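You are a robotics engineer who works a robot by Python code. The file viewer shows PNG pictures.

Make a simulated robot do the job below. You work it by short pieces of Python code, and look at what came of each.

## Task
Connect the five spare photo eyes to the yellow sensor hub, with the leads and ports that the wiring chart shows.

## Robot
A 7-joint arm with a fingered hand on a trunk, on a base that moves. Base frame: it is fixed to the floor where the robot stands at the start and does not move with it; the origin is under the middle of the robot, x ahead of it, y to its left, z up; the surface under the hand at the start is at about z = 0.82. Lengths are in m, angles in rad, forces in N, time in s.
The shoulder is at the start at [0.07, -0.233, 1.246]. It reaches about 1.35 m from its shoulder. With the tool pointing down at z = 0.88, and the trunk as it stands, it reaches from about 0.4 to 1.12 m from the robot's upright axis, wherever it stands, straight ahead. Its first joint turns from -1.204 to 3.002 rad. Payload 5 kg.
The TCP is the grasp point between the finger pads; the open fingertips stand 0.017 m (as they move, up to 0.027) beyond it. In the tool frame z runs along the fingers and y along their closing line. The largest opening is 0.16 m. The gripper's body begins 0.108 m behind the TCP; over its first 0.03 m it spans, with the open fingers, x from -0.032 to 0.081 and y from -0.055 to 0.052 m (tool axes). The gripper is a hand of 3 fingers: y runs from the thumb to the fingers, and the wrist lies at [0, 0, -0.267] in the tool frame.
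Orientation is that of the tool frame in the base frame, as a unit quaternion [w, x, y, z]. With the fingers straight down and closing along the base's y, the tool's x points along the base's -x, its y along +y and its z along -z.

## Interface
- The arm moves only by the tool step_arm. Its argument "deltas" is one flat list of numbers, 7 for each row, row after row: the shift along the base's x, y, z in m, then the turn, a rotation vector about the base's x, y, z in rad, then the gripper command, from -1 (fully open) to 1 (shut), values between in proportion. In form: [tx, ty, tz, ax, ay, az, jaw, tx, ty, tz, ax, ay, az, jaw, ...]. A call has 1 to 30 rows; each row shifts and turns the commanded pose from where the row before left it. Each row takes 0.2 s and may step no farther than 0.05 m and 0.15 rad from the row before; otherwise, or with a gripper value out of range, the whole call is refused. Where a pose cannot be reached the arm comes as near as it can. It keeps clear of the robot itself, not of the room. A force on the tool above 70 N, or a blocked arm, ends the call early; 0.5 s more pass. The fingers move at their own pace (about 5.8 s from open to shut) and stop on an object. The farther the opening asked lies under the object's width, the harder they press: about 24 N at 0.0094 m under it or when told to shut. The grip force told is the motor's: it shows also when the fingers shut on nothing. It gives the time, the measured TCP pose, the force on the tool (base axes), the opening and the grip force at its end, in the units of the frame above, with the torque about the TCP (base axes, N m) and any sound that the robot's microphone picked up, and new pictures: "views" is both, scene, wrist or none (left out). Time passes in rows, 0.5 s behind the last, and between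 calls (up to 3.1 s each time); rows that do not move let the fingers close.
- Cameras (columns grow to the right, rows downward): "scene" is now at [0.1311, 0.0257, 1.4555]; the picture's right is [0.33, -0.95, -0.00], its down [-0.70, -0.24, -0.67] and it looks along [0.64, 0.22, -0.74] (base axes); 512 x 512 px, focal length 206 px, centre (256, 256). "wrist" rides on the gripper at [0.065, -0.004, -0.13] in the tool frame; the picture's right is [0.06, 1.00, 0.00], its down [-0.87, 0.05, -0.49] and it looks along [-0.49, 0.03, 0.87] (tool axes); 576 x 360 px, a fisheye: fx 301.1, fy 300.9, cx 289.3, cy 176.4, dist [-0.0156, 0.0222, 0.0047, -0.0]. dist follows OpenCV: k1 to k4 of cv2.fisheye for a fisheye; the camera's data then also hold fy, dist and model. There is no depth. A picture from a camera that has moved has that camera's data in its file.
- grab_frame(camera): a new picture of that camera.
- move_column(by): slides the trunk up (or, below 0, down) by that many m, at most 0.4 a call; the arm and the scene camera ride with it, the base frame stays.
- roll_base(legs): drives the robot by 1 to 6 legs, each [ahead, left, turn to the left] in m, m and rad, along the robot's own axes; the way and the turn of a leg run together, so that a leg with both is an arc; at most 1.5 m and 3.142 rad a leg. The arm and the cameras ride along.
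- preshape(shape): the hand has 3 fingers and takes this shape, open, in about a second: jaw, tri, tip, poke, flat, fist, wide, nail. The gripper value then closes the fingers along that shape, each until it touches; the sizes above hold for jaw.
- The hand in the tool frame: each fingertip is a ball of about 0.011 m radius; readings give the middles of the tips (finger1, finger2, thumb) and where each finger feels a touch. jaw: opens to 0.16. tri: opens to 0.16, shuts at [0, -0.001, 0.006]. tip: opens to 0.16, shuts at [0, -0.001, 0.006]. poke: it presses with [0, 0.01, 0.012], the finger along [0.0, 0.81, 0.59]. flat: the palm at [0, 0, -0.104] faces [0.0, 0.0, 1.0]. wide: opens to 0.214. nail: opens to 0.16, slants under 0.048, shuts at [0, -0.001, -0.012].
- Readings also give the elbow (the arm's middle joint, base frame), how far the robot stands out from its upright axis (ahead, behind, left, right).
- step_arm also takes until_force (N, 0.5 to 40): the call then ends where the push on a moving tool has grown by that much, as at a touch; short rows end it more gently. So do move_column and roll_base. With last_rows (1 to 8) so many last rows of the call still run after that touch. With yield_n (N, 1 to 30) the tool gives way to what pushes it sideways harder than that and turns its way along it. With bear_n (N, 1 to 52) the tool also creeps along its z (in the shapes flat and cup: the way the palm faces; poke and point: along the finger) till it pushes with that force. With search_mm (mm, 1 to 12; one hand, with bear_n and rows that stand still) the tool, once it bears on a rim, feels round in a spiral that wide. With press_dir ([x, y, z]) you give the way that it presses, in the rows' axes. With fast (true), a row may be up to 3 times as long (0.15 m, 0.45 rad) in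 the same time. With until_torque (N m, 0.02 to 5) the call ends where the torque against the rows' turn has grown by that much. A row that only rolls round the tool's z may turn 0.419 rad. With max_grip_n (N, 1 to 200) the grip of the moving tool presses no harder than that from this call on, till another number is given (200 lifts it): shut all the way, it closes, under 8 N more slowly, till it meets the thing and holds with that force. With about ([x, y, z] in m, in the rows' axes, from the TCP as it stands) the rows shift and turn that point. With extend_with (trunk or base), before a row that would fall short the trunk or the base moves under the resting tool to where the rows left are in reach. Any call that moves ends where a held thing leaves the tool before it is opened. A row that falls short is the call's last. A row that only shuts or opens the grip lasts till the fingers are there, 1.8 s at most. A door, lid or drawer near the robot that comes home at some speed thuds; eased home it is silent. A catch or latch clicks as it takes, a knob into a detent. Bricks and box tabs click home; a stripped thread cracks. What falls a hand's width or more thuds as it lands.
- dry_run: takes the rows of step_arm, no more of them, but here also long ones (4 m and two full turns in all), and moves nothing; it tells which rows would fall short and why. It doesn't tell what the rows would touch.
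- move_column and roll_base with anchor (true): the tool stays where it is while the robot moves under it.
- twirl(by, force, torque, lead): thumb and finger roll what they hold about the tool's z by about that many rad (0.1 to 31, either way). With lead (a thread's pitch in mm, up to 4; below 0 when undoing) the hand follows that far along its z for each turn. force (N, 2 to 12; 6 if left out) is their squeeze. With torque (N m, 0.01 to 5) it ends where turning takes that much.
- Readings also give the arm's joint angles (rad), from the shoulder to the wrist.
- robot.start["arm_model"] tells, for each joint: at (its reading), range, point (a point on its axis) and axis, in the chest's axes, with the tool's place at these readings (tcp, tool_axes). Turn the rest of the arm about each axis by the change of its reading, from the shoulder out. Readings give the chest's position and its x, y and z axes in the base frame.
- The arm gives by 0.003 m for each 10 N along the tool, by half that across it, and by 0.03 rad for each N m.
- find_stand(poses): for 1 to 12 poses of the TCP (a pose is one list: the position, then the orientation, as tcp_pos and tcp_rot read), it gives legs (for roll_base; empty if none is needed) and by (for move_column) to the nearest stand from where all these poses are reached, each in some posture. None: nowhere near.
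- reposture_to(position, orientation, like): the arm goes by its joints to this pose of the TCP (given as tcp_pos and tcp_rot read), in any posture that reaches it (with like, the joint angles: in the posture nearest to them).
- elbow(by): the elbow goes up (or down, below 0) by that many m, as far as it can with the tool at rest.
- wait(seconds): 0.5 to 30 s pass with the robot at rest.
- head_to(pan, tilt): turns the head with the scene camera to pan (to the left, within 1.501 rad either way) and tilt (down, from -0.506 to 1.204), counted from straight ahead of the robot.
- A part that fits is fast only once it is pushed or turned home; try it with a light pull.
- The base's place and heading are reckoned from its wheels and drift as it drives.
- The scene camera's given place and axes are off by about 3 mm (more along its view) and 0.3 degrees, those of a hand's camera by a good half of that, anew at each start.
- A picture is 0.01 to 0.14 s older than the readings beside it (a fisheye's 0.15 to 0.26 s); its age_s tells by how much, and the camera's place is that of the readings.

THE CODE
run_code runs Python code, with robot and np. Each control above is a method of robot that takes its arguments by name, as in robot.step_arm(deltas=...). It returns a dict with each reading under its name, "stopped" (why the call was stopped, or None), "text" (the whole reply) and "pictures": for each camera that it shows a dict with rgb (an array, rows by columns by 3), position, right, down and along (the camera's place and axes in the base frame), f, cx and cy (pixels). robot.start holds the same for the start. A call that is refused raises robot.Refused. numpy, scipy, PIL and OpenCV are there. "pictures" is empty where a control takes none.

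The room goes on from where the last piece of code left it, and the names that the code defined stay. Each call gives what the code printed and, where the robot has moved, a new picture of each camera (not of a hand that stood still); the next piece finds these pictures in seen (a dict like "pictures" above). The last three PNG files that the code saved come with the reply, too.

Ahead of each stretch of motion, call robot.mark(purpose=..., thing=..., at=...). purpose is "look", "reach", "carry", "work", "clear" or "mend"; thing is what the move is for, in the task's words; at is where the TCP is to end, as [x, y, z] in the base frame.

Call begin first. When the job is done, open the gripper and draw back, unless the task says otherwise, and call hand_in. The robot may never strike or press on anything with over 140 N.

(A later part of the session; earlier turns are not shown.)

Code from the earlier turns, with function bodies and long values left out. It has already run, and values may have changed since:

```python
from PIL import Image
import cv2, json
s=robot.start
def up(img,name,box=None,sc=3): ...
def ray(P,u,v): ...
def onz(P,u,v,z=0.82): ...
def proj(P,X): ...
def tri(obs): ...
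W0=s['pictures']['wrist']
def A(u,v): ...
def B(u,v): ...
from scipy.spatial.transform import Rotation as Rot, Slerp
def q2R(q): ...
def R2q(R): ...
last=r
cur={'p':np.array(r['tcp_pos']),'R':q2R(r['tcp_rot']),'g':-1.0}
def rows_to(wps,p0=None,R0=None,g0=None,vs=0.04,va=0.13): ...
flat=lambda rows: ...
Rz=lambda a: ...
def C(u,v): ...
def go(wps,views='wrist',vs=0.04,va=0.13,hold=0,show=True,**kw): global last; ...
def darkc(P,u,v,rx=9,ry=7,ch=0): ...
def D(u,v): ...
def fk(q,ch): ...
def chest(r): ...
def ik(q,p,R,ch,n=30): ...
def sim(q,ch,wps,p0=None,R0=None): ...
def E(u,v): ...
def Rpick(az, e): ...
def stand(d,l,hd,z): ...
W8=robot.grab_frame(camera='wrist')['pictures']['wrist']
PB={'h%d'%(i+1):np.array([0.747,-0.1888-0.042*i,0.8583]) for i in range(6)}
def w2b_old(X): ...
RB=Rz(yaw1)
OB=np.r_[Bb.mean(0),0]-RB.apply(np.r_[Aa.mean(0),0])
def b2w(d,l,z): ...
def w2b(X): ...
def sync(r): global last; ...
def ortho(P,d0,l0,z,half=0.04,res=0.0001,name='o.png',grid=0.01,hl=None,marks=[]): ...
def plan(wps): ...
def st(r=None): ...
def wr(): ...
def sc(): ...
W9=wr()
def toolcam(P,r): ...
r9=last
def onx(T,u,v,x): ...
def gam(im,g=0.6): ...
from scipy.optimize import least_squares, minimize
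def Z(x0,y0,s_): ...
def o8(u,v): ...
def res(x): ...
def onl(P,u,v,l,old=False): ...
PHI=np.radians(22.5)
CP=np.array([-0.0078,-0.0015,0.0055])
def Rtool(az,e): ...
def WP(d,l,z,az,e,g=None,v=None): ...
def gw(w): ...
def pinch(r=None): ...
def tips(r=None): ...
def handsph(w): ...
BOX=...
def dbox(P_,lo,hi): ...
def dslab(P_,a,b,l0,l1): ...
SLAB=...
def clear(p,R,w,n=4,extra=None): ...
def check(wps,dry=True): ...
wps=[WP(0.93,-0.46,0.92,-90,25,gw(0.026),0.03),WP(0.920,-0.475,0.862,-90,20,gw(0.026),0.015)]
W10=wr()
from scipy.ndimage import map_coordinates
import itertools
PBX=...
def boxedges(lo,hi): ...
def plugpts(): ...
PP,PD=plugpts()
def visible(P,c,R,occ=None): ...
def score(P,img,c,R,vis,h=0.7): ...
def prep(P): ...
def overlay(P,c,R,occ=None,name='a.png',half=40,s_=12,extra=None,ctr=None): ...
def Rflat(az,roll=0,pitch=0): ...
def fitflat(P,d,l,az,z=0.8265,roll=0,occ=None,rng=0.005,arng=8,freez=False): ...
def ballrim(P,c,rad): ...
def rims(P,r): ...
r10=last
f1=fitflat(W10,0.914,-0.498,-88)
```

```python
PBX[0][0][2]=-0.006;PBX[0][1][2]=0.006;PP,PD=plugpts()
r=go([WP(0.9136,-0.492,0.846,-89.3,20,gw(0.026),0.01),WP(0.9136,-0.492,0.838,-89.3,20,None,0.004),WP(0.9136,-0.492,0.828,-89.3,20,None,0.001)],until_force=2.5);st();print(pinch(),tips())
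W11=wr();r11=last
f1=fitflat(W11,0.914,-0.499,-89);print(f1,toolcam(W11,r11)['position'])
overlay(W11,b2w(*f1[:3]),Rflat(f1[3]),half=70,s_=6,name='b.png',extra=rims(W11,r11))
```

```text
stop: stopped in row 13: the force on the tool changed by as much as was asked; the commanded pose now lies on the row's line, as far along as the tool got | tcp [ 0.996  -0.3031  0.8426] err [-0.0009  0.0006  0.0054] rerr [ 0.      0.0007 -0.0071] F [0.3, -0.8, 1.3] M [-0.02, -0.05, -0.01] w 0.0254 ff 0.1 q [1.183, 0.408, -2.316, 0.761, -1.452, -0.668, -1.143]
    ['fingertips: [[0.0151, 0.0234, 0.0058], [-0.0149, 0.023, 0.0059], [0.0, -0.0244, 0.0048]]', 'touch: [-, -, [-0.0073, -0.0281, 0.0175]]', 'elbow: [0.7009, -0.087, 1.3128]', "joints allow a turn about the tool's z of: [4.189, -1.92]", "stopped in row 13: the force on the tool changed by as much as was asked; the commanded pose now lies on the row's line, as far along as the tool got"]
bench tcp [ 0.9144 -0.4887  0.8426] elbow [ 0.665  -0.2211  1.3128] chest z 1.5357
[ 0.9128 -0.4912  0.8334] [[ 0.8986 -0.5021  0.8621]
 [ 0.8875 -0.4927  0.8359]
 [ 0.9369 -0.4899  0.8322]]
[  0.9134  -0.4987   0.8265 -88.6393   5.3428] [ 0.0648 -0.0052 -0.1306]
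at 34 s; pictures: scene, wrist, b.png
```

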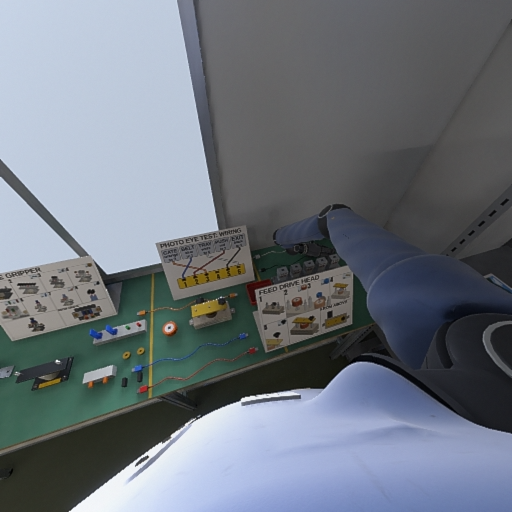

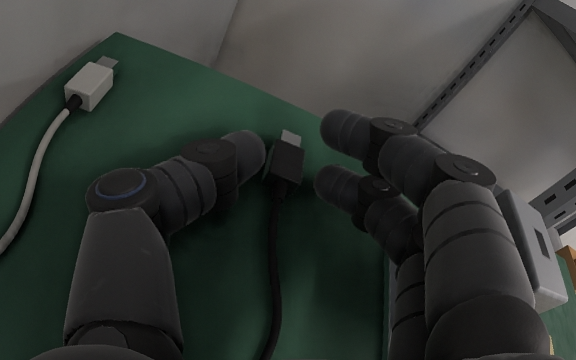

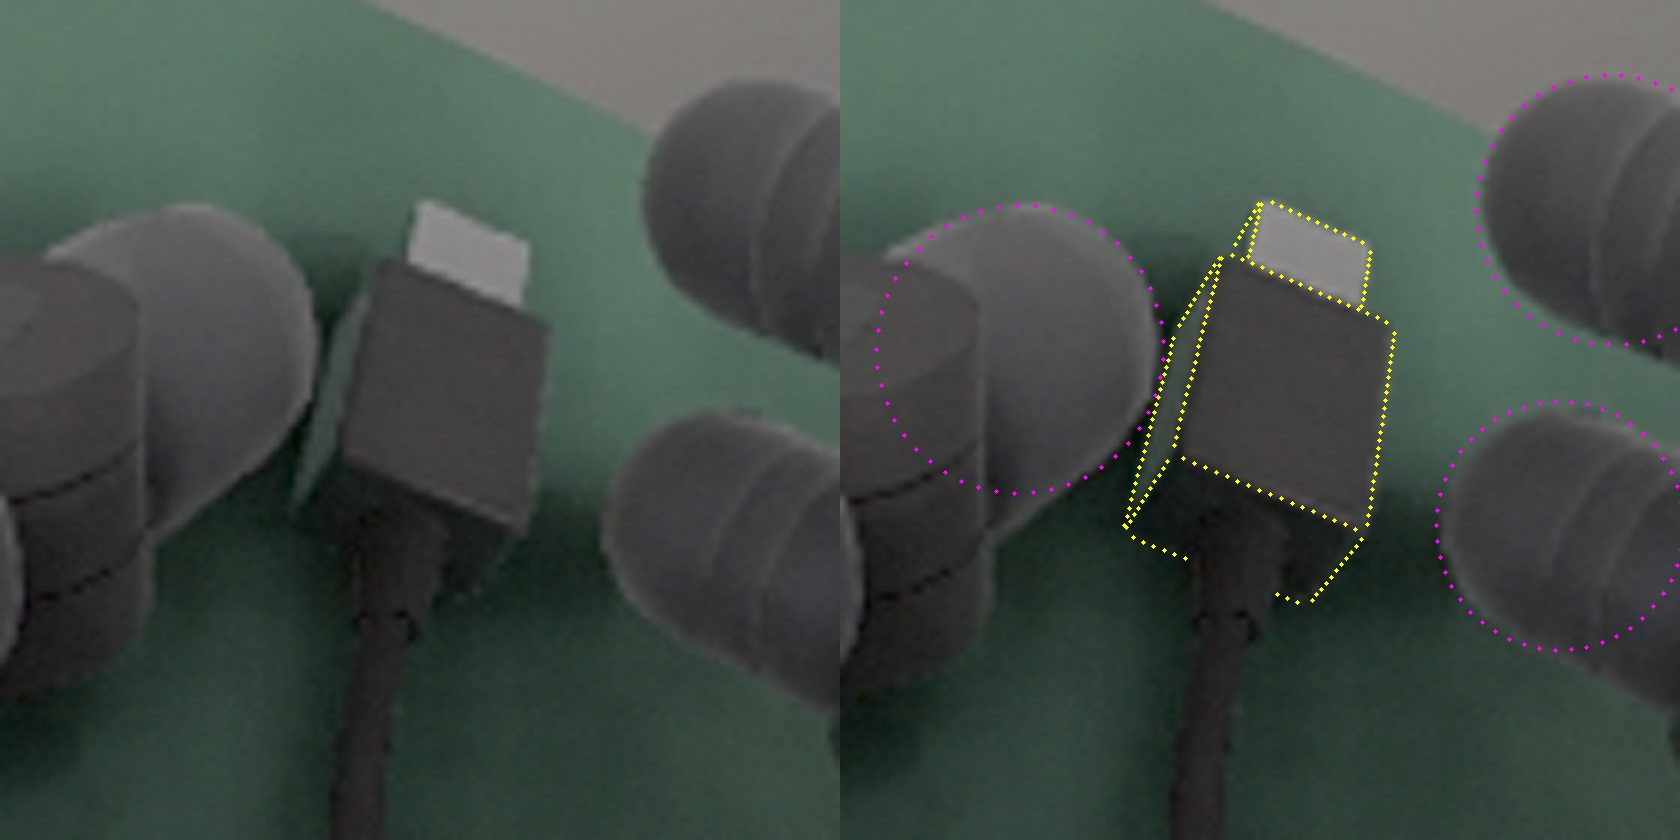

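```python
def raw(rows,views='wrist',**kw):
    global last
    rows=[list(RB.apply(x[:3]))+list(RB.apply(x[3:6]))+[x[6]] for x in rows]
    r=robot.step_arm(deltas=flat(rows),views=views,**kw);sync(r);cur['g']=rows[-1][6]
    skip=('t','tcp_pos','tcp_rot','shape','trunk travel left (down, up)','robot x, y, heading','stands out','chest position','chest axes','head pan, tilt','elbow',"joints allow a turn about the tool's z of")
    print(' | '.join(l for l in r['text'].split('\n') if l.split(':')[0] not in skip));print('pinch',pinch(),'Fb',RB.inv().apply(r['wrist_force']))
    return r
r=raw([[0.0005,0,-0.001,0,0,0,gw(0.021)],[0,0,-0.0012,0,0,0,gw(0.016)],[0,0,0,0,0,0,gw(0.016)],[0,0,0,0,0,0,gw(0.005)],[0,0,0,0,0,0,gw(0.005)],[0,0,0,0,0,0,gw(0.005)]])
print(tips())
W12=wr();r12=last
overlay(W12,b2w(*f1[:3]),Rflat(f1[3]),half=70,s_=6,name='b.png',extra=rims(W12,r12))
```

```text
wrist_force: [0.6, 0.2, 0.3] | mean force: [0.06, 0.21, 0.93] | moment: [-0.02, 0.05, -0.01] | width: 0.0118 | finger_force: 19.3 | fingertips: [[0.0156, 0.0026, 0.0012], [-0.0142, 0.0186, 0.0066], [0.0, -0.0122, 0.0021]] | touch: [-, [-0.0117, 0.0122, 0.0054], [-0.0036, -0.0036, 0.0035]] | joint angles: [1.18, 0.405, -2.316, 0.75, -1.447, -0.665, -1.15]
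pinch [ 0.913  -0.4904  0.8305] Fb [0.6268 0.0841 0.3   ]
[[ 0.9183 -0.4944  0.8537]
 [ 0.892  -0.4921  0.8319]
 [ 0.9259 -0.4882  0.8346]]
at 36 s; pictures: scene, wrist, b.png
```

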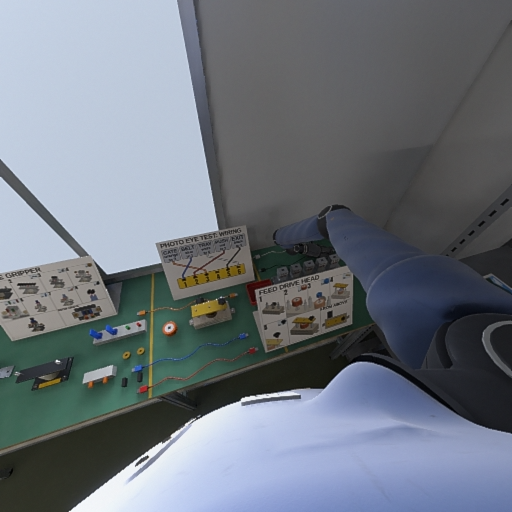

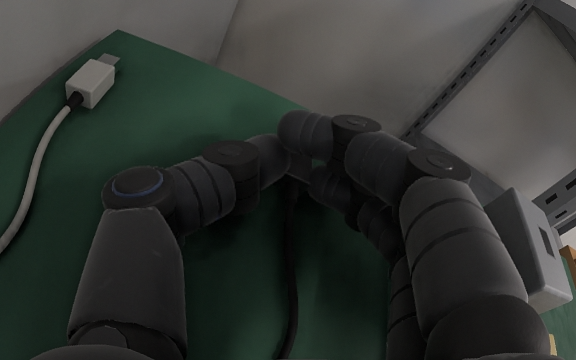

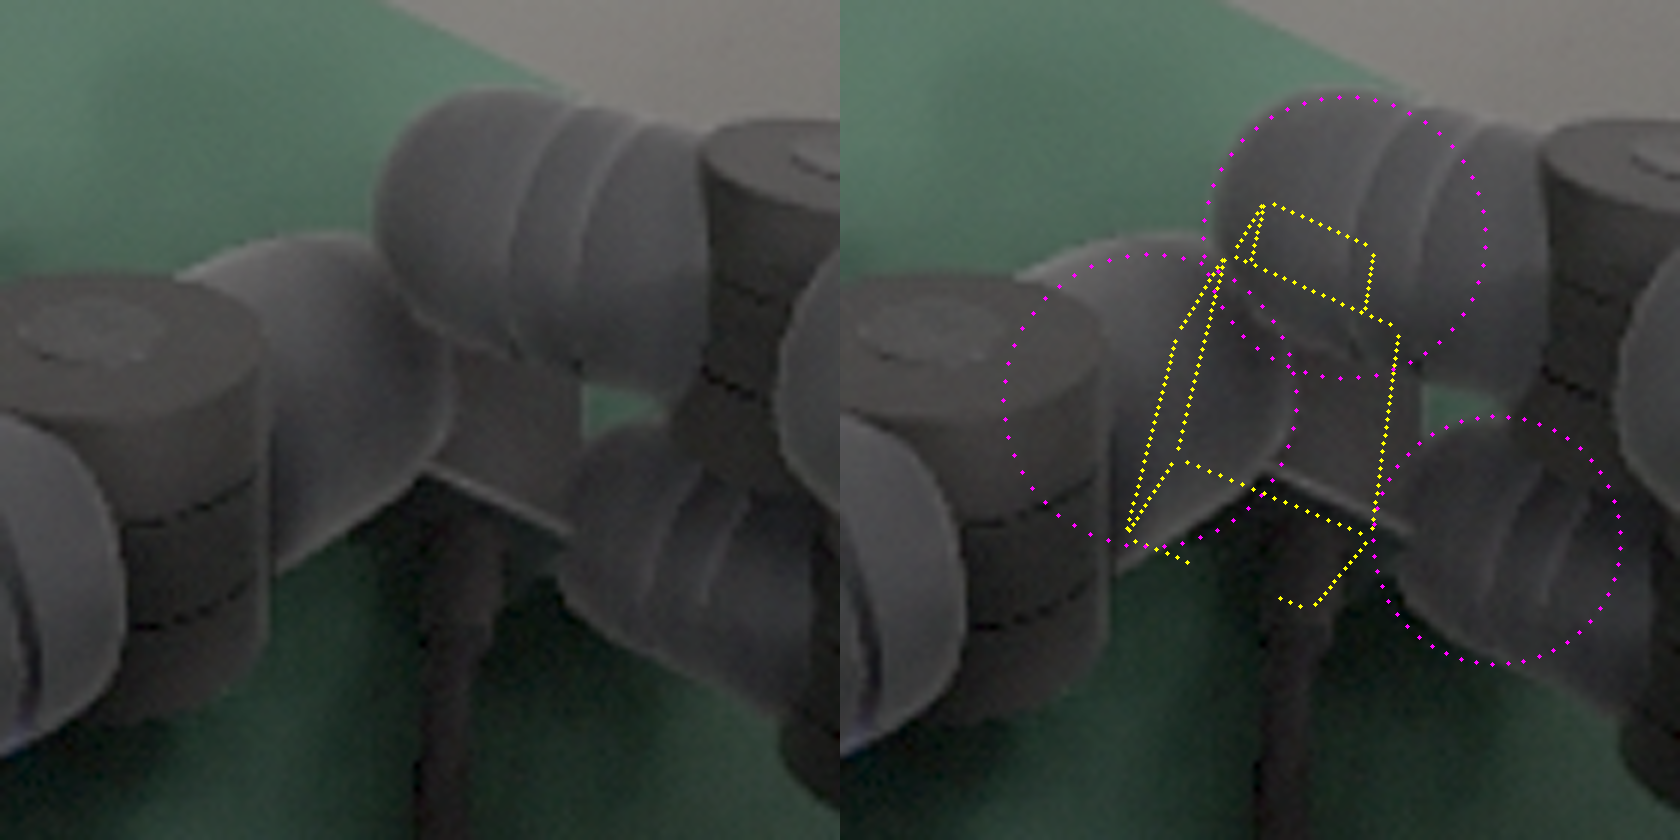

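```python
robot.mark(purpose="carry", thing="black lead's plug to hub port 5", at=list(b2w(0.735,-0.357,0.885)))
g=gw(0.005)
r=raw([[0,0,0,0,0,0,g]]*2+[[0.001,0.002,0.006,0,0,0,g]]*5+[[0,0,0,0,0,0,g]],max_grip_n=10)
print(tips())
W13=wr();r13=last
overlay(W13,b2w(*(f1[:3]+[0.003,0.01,0.03])),Rflat(f1[3]),half=70,s_=6,name='b.png',extra=rims(W13,r13))
```

```text
wrist_force: [0.9, 0.4, -0.2] | moment: [0.0, 0.0, 0.0] | width: 0.011 | finger_force: 10.3 | fingertips: [[0.0148, 0.0096, 0.0044], [-0.0144, 0.017, 0.0064], [0.0007, -0.0149, 0.004]] | touch: [-, [-0.0121, 0.01, 0.0057], [-0.0036, -0.0067, 0.0048]] | joint angles: [1.255, 0.398, -2.412, 0.845, -1.477, -0.588, -1.08]
pinch [ 0.9191 -0.4814  0.8607] Fb [ 0.959   0.2243 -0.2   ]
[[ 0.9176 -0.489   0.8847]
 [ 0.8995 -0.4827  0.8614]
 [ 0.9348 -0.4808  0.8637]]
at 38 s; pictures: scene, wrist, b.png
```

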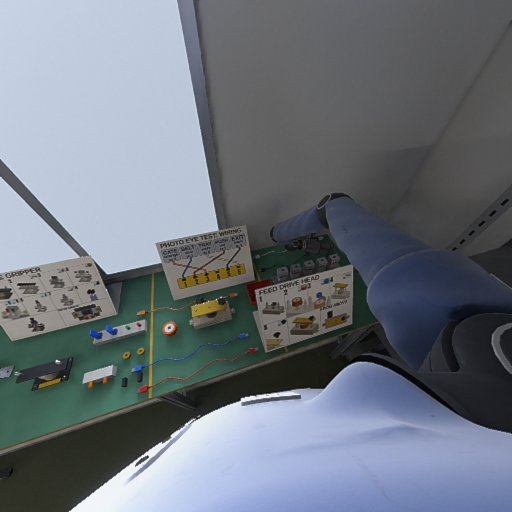

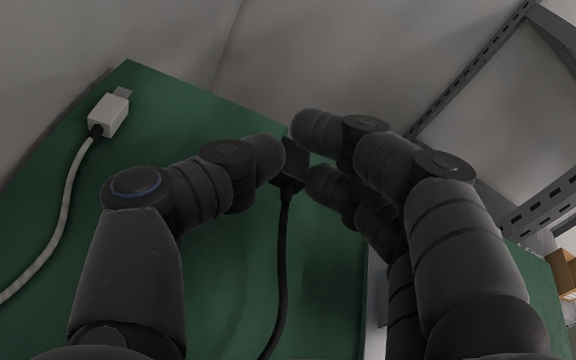

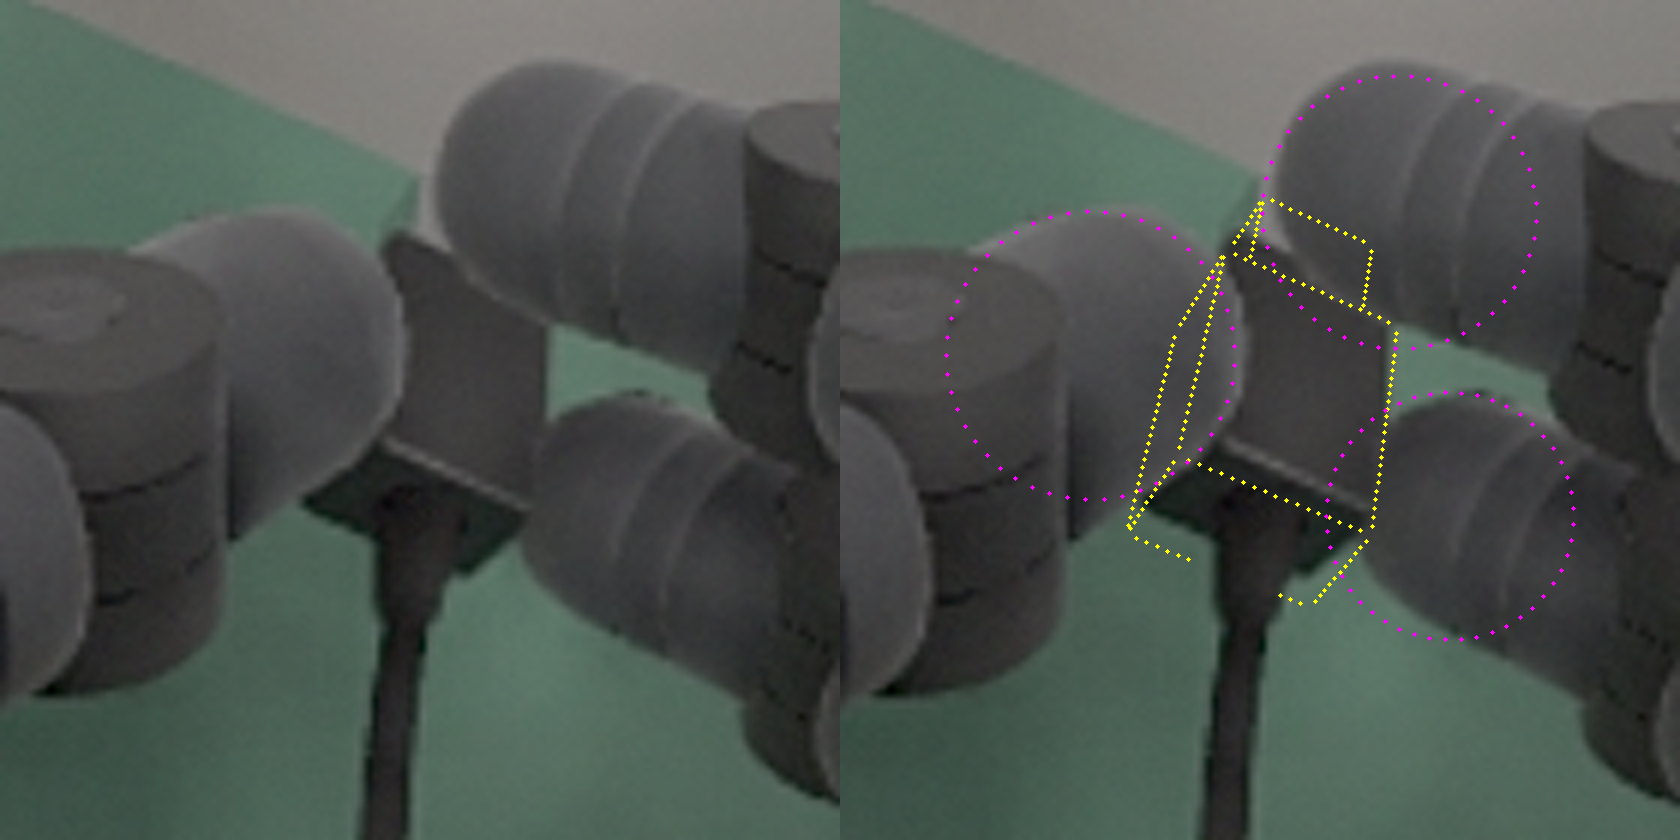

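```python
Ts=[toolcam(P,r_) for P,r_ in((W0,s),(W9,r9),(W10,r10),(W11,r11),(W12,r12),(W13,r13))]
print(np.array([t['position'] for t in Ts]));print(np.array([t['along'] for t in Ts]))
TCp=np.array([0.0652,-0.0044,-0.1303]);TCR=Rot.from_matrix(np.mean([np.c_[t['right'],t['down'],t['along']] for t in Ts],0)).as_matrix()
def intool(P):
    Q=dict(P);Q['position']=TCp;Q['right'],Q['down'],Q['along']=TCR.T;return Q
def withpose(P,p,R):
    Q=dict(P);Q['position']=p+R.apply(TCp);Q['right'],Q['down'],Q['along']=R.apply(TCR.T);return Q
def campose(P):
    R=Rot.from_matrix(np.c_[P['right'],P['down'],P['along']]@TCR.T);return P['position']-R.apply(TCp),R
def fingocc(r):
    t=np.array(r['fingertips']);o=[]
    for c,dv,rad in zip(t,([0,0.018,-0.019],[0,0.018,-0.019],[0,-0.012,-0.021]),(0.011,0.011,0.012)):
        for k in (0,0.3,0.6,1):o.append([*(c+k*np.array(dv)),rad])
    o=np.array(o);o[4:8,1]+=0.003;o[8:,1]-=0.001;o[:4,1]+=0.001;return o
def fitheld(P,r,c0,R0,sig=(1.0,1.5,1.0,3,8,3),w=0.03,piv=np.array([-0.008,0,0.005])):
    Q=intool(P);img=prep(P);occ=fingocc(r);sig=np.array(sig)
    def pose(x):
        y=x*sig;R=R0*Rot.from_rotvec(np.radians(y[3:]));return c0+R0.apply(piv+y[:3]*1e-3)-R.apply(piv),R
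    rs=np.random.RandomState(0);res=[]
    cand=[np.zeros(6)]+[rs.randn(6) for i in range(400)]
    def F(x,vis=None):
        c,R=pose(x);return -score(Q,img,c,R,visible(Q,c,R,occ) if vis is None else vis,1.0 if vis is None else 0.7)+w*(x@x)
    cand.sort(key=F)
    for x0 in cand[:7]:
        vis=visible(Q,*pose(x0),occ)
        o=minimize(F,x0,args=(vis,),method='Nelder-Mead',options=dict(initial_simplex=np.r_[[x0],x0+np.eye(6)*0.4],xatol=0.01,fatol=1e-4,maxfev=700));res.append((o.fun,list(o.x)))
    res.sort()
    for f_,x in res[:3]:c,R=pose(np.array(x));print(round(f_,3),np.round(np.array(x)*sig,1),'tip',c+R.apply([0.025,0,0]))
    return pose(np.array(res[0][1]))
p_,R_=campose(W11)
c0=R_.inv().apply(b2w(*f1[:3])-p_+[0,0,0.0022]);R0=R_.inv()*Rflat(f1[3]);print(c0)
hc,hR=fitheld(W13,r13,c0,R0)
overlay(intool(W13),hc,hR,fingocc(r13),half=38,s_=11)
print(hR.inv().apply(np.array(r13['touch'][1:] if not isinstance(r13['touch'],str) else [[-0.0121,0.01,0.0057],[-0.0036,-0.0067,0.0048]])-hc), r13['touch'])
```

```text
[[ 0.0657 -0.0037 -0.1303]
 [ 0.0662 -0.0055 -0.131 ]
 [ 0.0657 -0.0065 -0.1301]
 [ 0.0648 -0.0052 -0.1306]
 [ 0.0666 -0.005  -0.1303]
 [ 0.0665 -0.0041 -0.131 ]]
[[-0.4913  0.0297  0.8704]
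 [-0.4908  0.0329  0.8707]
 [-0.4919  0.0332  0.87  ]
 [-0.4911  0.0319  0.8706]
 [-0.4896  0.0305  0.8714]
 [-0.4907  0.0315  0.8708]]
[-0.0089 -0.002   0.0145]
-6.272 [ 1.4 -3.  -0.8  4.  -1.3  1.4] tip [-0.001   0.0027  0.0394]
-6.269 [ 1.2 -2.8 -0.5  3.8 -1.   0.8] tip [-0.0011  0.0029  0.0392]
-6.201 [ 1.1 -2.3 -0.4  0.6 -1.2 -1.7] tip [-0.0014  0.0041  0.039 ]
[[-0.0095 -0.0091  0.006 ]
 [-0.009   0.0097  0.0064]] [None, [-0.0121, 0.01, 0.0057], [-0.0036, -0.0067, 0.0048]]
at 38 s; pictures: a.png
```

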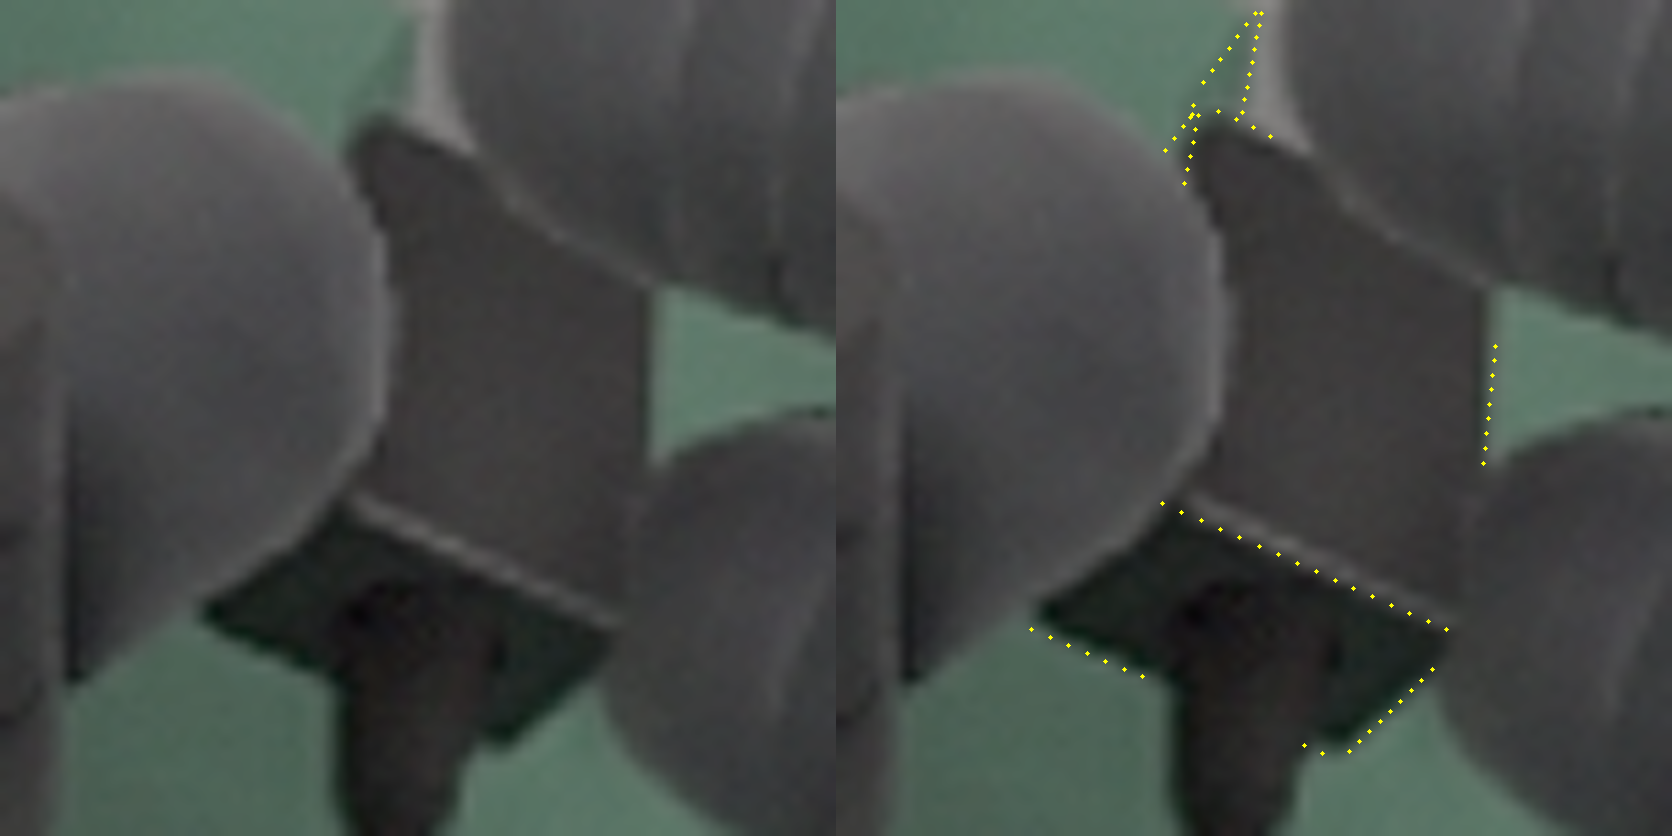

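```python
def look(box=(215,200,375,320),s_=8,name='c.png'):
    P=sc();up(gam(P['rgb'],0.7),name,box,s_);return P
wps=[WP(0.94,-0.46,0.96,-90,28,None,0.015),WP(0.975,-0.41,1.14,-90,45,None,0.02)]
check(wps)
r=go(wps,va=0.08);st();print(r['touch'])
P14=look();W14=wr();r14=last
overlay(intool(W14),hc,hR,fingocc(r14),half=38,s_=9)
```

```text
clear [(0.0216, 'EXIT', 21), (0.0299, 'PUSH', 22), (0.0375, 'wall', 1), (0.0421, 'table', 20), (0.0474, 'TRAY', 30), (0.0705, 'BELT', 32)] ik 0.0 [ 1.85  0.58 -2.43  1.35 -1.47 -0.21 -1.22]
every row is in reach

stop: None | tcp [ 1.0429 -0.2155  1.1494] err [0.0002 0.0002 0.    ] rerr [-0.0016  0.0005  0.0029] F [0.1, 0.5, 0.0] M [-0.01, 0.0, -0.02] w 0.0099 ff 10.1 q [1.855, 0.586, -2.426, 1.367, -1.473, -0.22, -1.206]
    ['fingertips: [[0.015, 0.0081, 0.0035], [-0.0144, 0.017, 0.0064], [0.0007, -0.0149, 0.004]]', 'touch: [-, [-0.0124, 0.0096, 0.007], [-0.004, -0.0067, 0.0037]]', 'elbow: [0.7135, -0.1803, 1.6461]', "joints allow a turn about the tool's z of: [4.189, -1.745]"]
bench tcp [ 0.9769 -0.4114  1.1494] elbow [ 0.6599 -0.3151  1.6461] chest z 1.5373
[None, [-0.0124, 0.0096, 0.007], [-0.004, -0.0067, 0.0037]]
at 43 s; pictures: scene, wrist, c.png, a.png
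```

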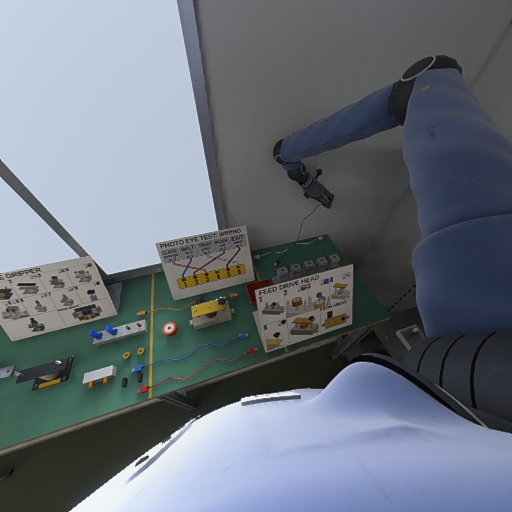

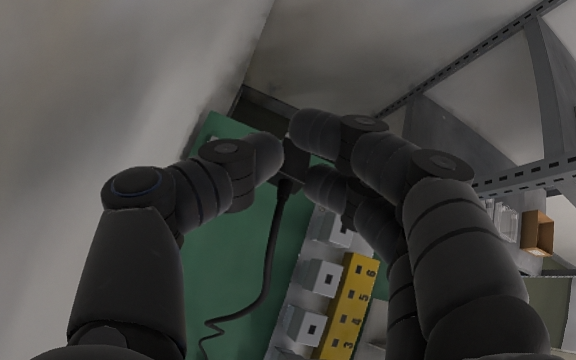

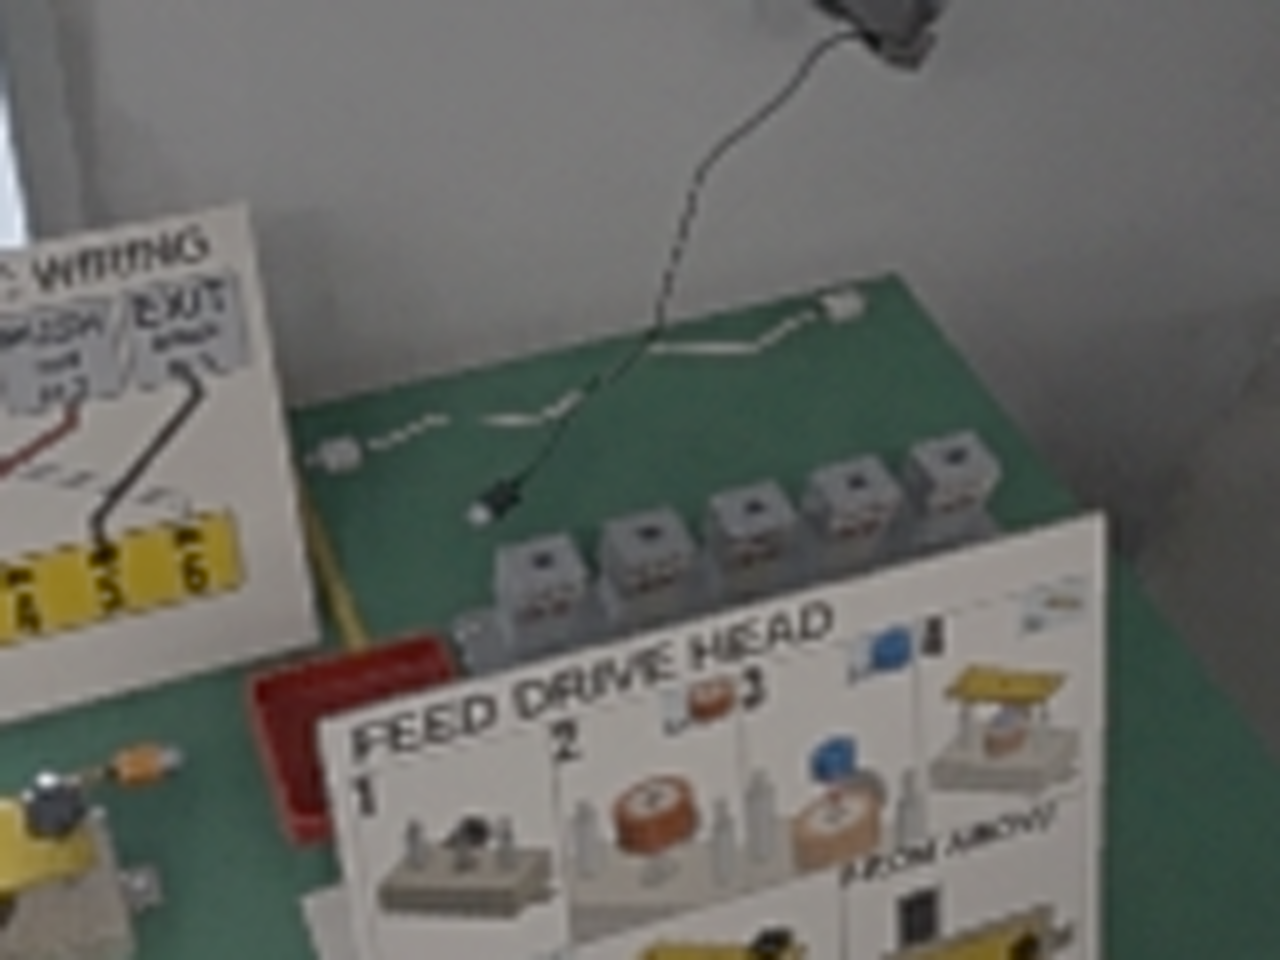

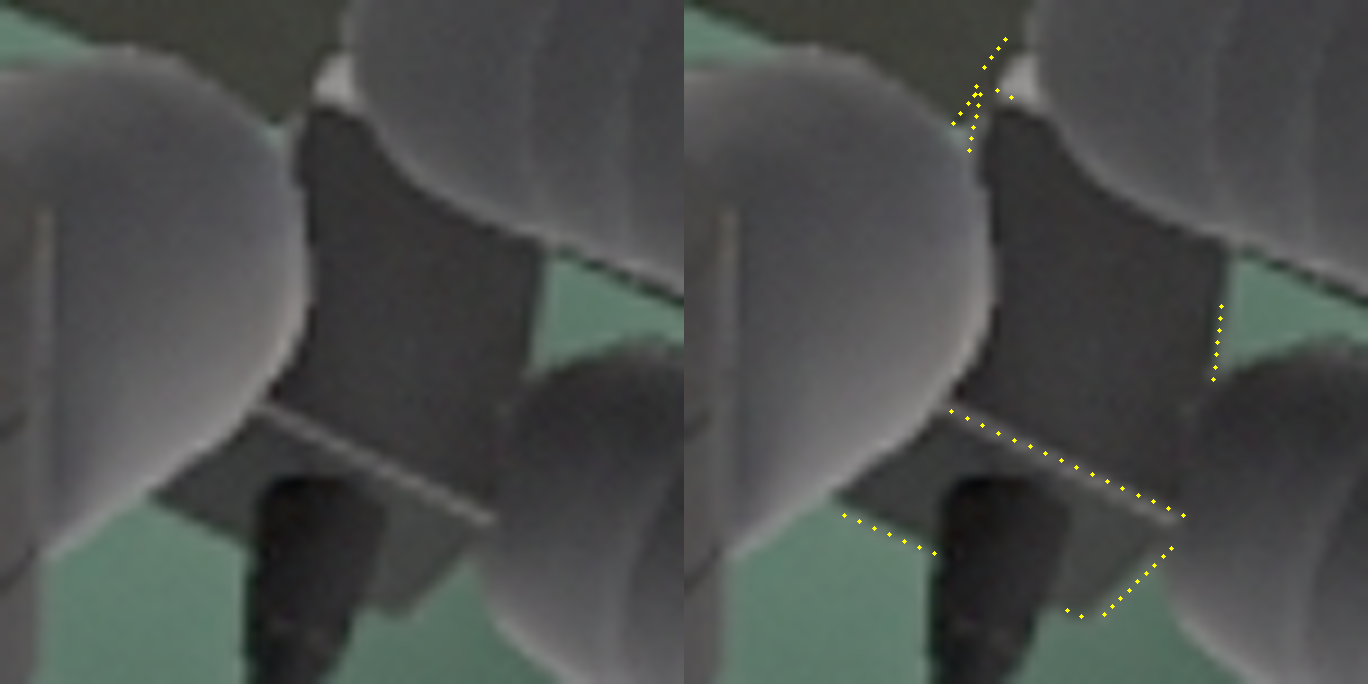

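```python
zc=Z(215,200,8)
print(w2b(onz(P14,*zc(497,500),0.828)))
wps=[WP(0.88,-0.385,1.05,-130,80,None,0.02),WP(0.78,-0.36,0.97,-180,98,None,0.02),WP(0.750,-0.359,0.915,-180,102,None,0.01)]
check(wps)
r=go(wps,va=0.1,hold=1);st();print(r['touch'])
P15=look();W15=wr();r15=last
overlay(intool(W15),hc,hR,fingocc(r15),half=60,s_=7)
up(gam(W15['rgb']),'b.png',None,2.5)
```

```text
[ 0.9307 -0.157   0.828 ]
clear [(-0.0005, 'rack', 42), (0.0244, 'board', 33), (0.0336, 'PUSH', 20), (0.039, 'wall', 41), (0.0397, 'hub', 10), (0.0404, 'TRAY', 20)] ik 0.0 [ 1.52  1.29 -2.13  1.86 -0.8  -0.28  0.09]
every row is in reach

stop: None | tcp [ 0.8031 -0.2072  0.921 ] err [0.0012 0.0025 0.0022] rerr [0.0032 0.0009 0.0004] F [0.0, 0.2, -0.7] M [0.0, 0.01, -0.01] w 0.009 ff 9.4 q [1.517, 1.306, -2.11, 1.869, -0.81, -0.279, 0.082]
    ['fingertips: [[0.015, 0.0081, 0.0035], [-0.0144, 0.017, 0.0064], [0.0007, -0.0149, 0.004]]', 'touch: [-, [-0.0122, 0.01, 0.0058], [-0.0043, -0.0052, 0.0047]]', 'elbow: [0.4684, -0.4785, 1.5079]', "joints allow a turn about the tool's z of: [2.967, -3.142]", 'the forearm leant on something, up to 36 N']
bench tcp [ 0.7429 -0.3584  0.921 ] elbow [ 0.3633 -0.5622  1.5079] chest z 1.5358
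[None, [-0.0122, 0.01, 0.0058], [-0.0043, -0.0052, 0.0047]]
at 49 s; pictures: scene, wrist, c.png, a.png, b.png
```

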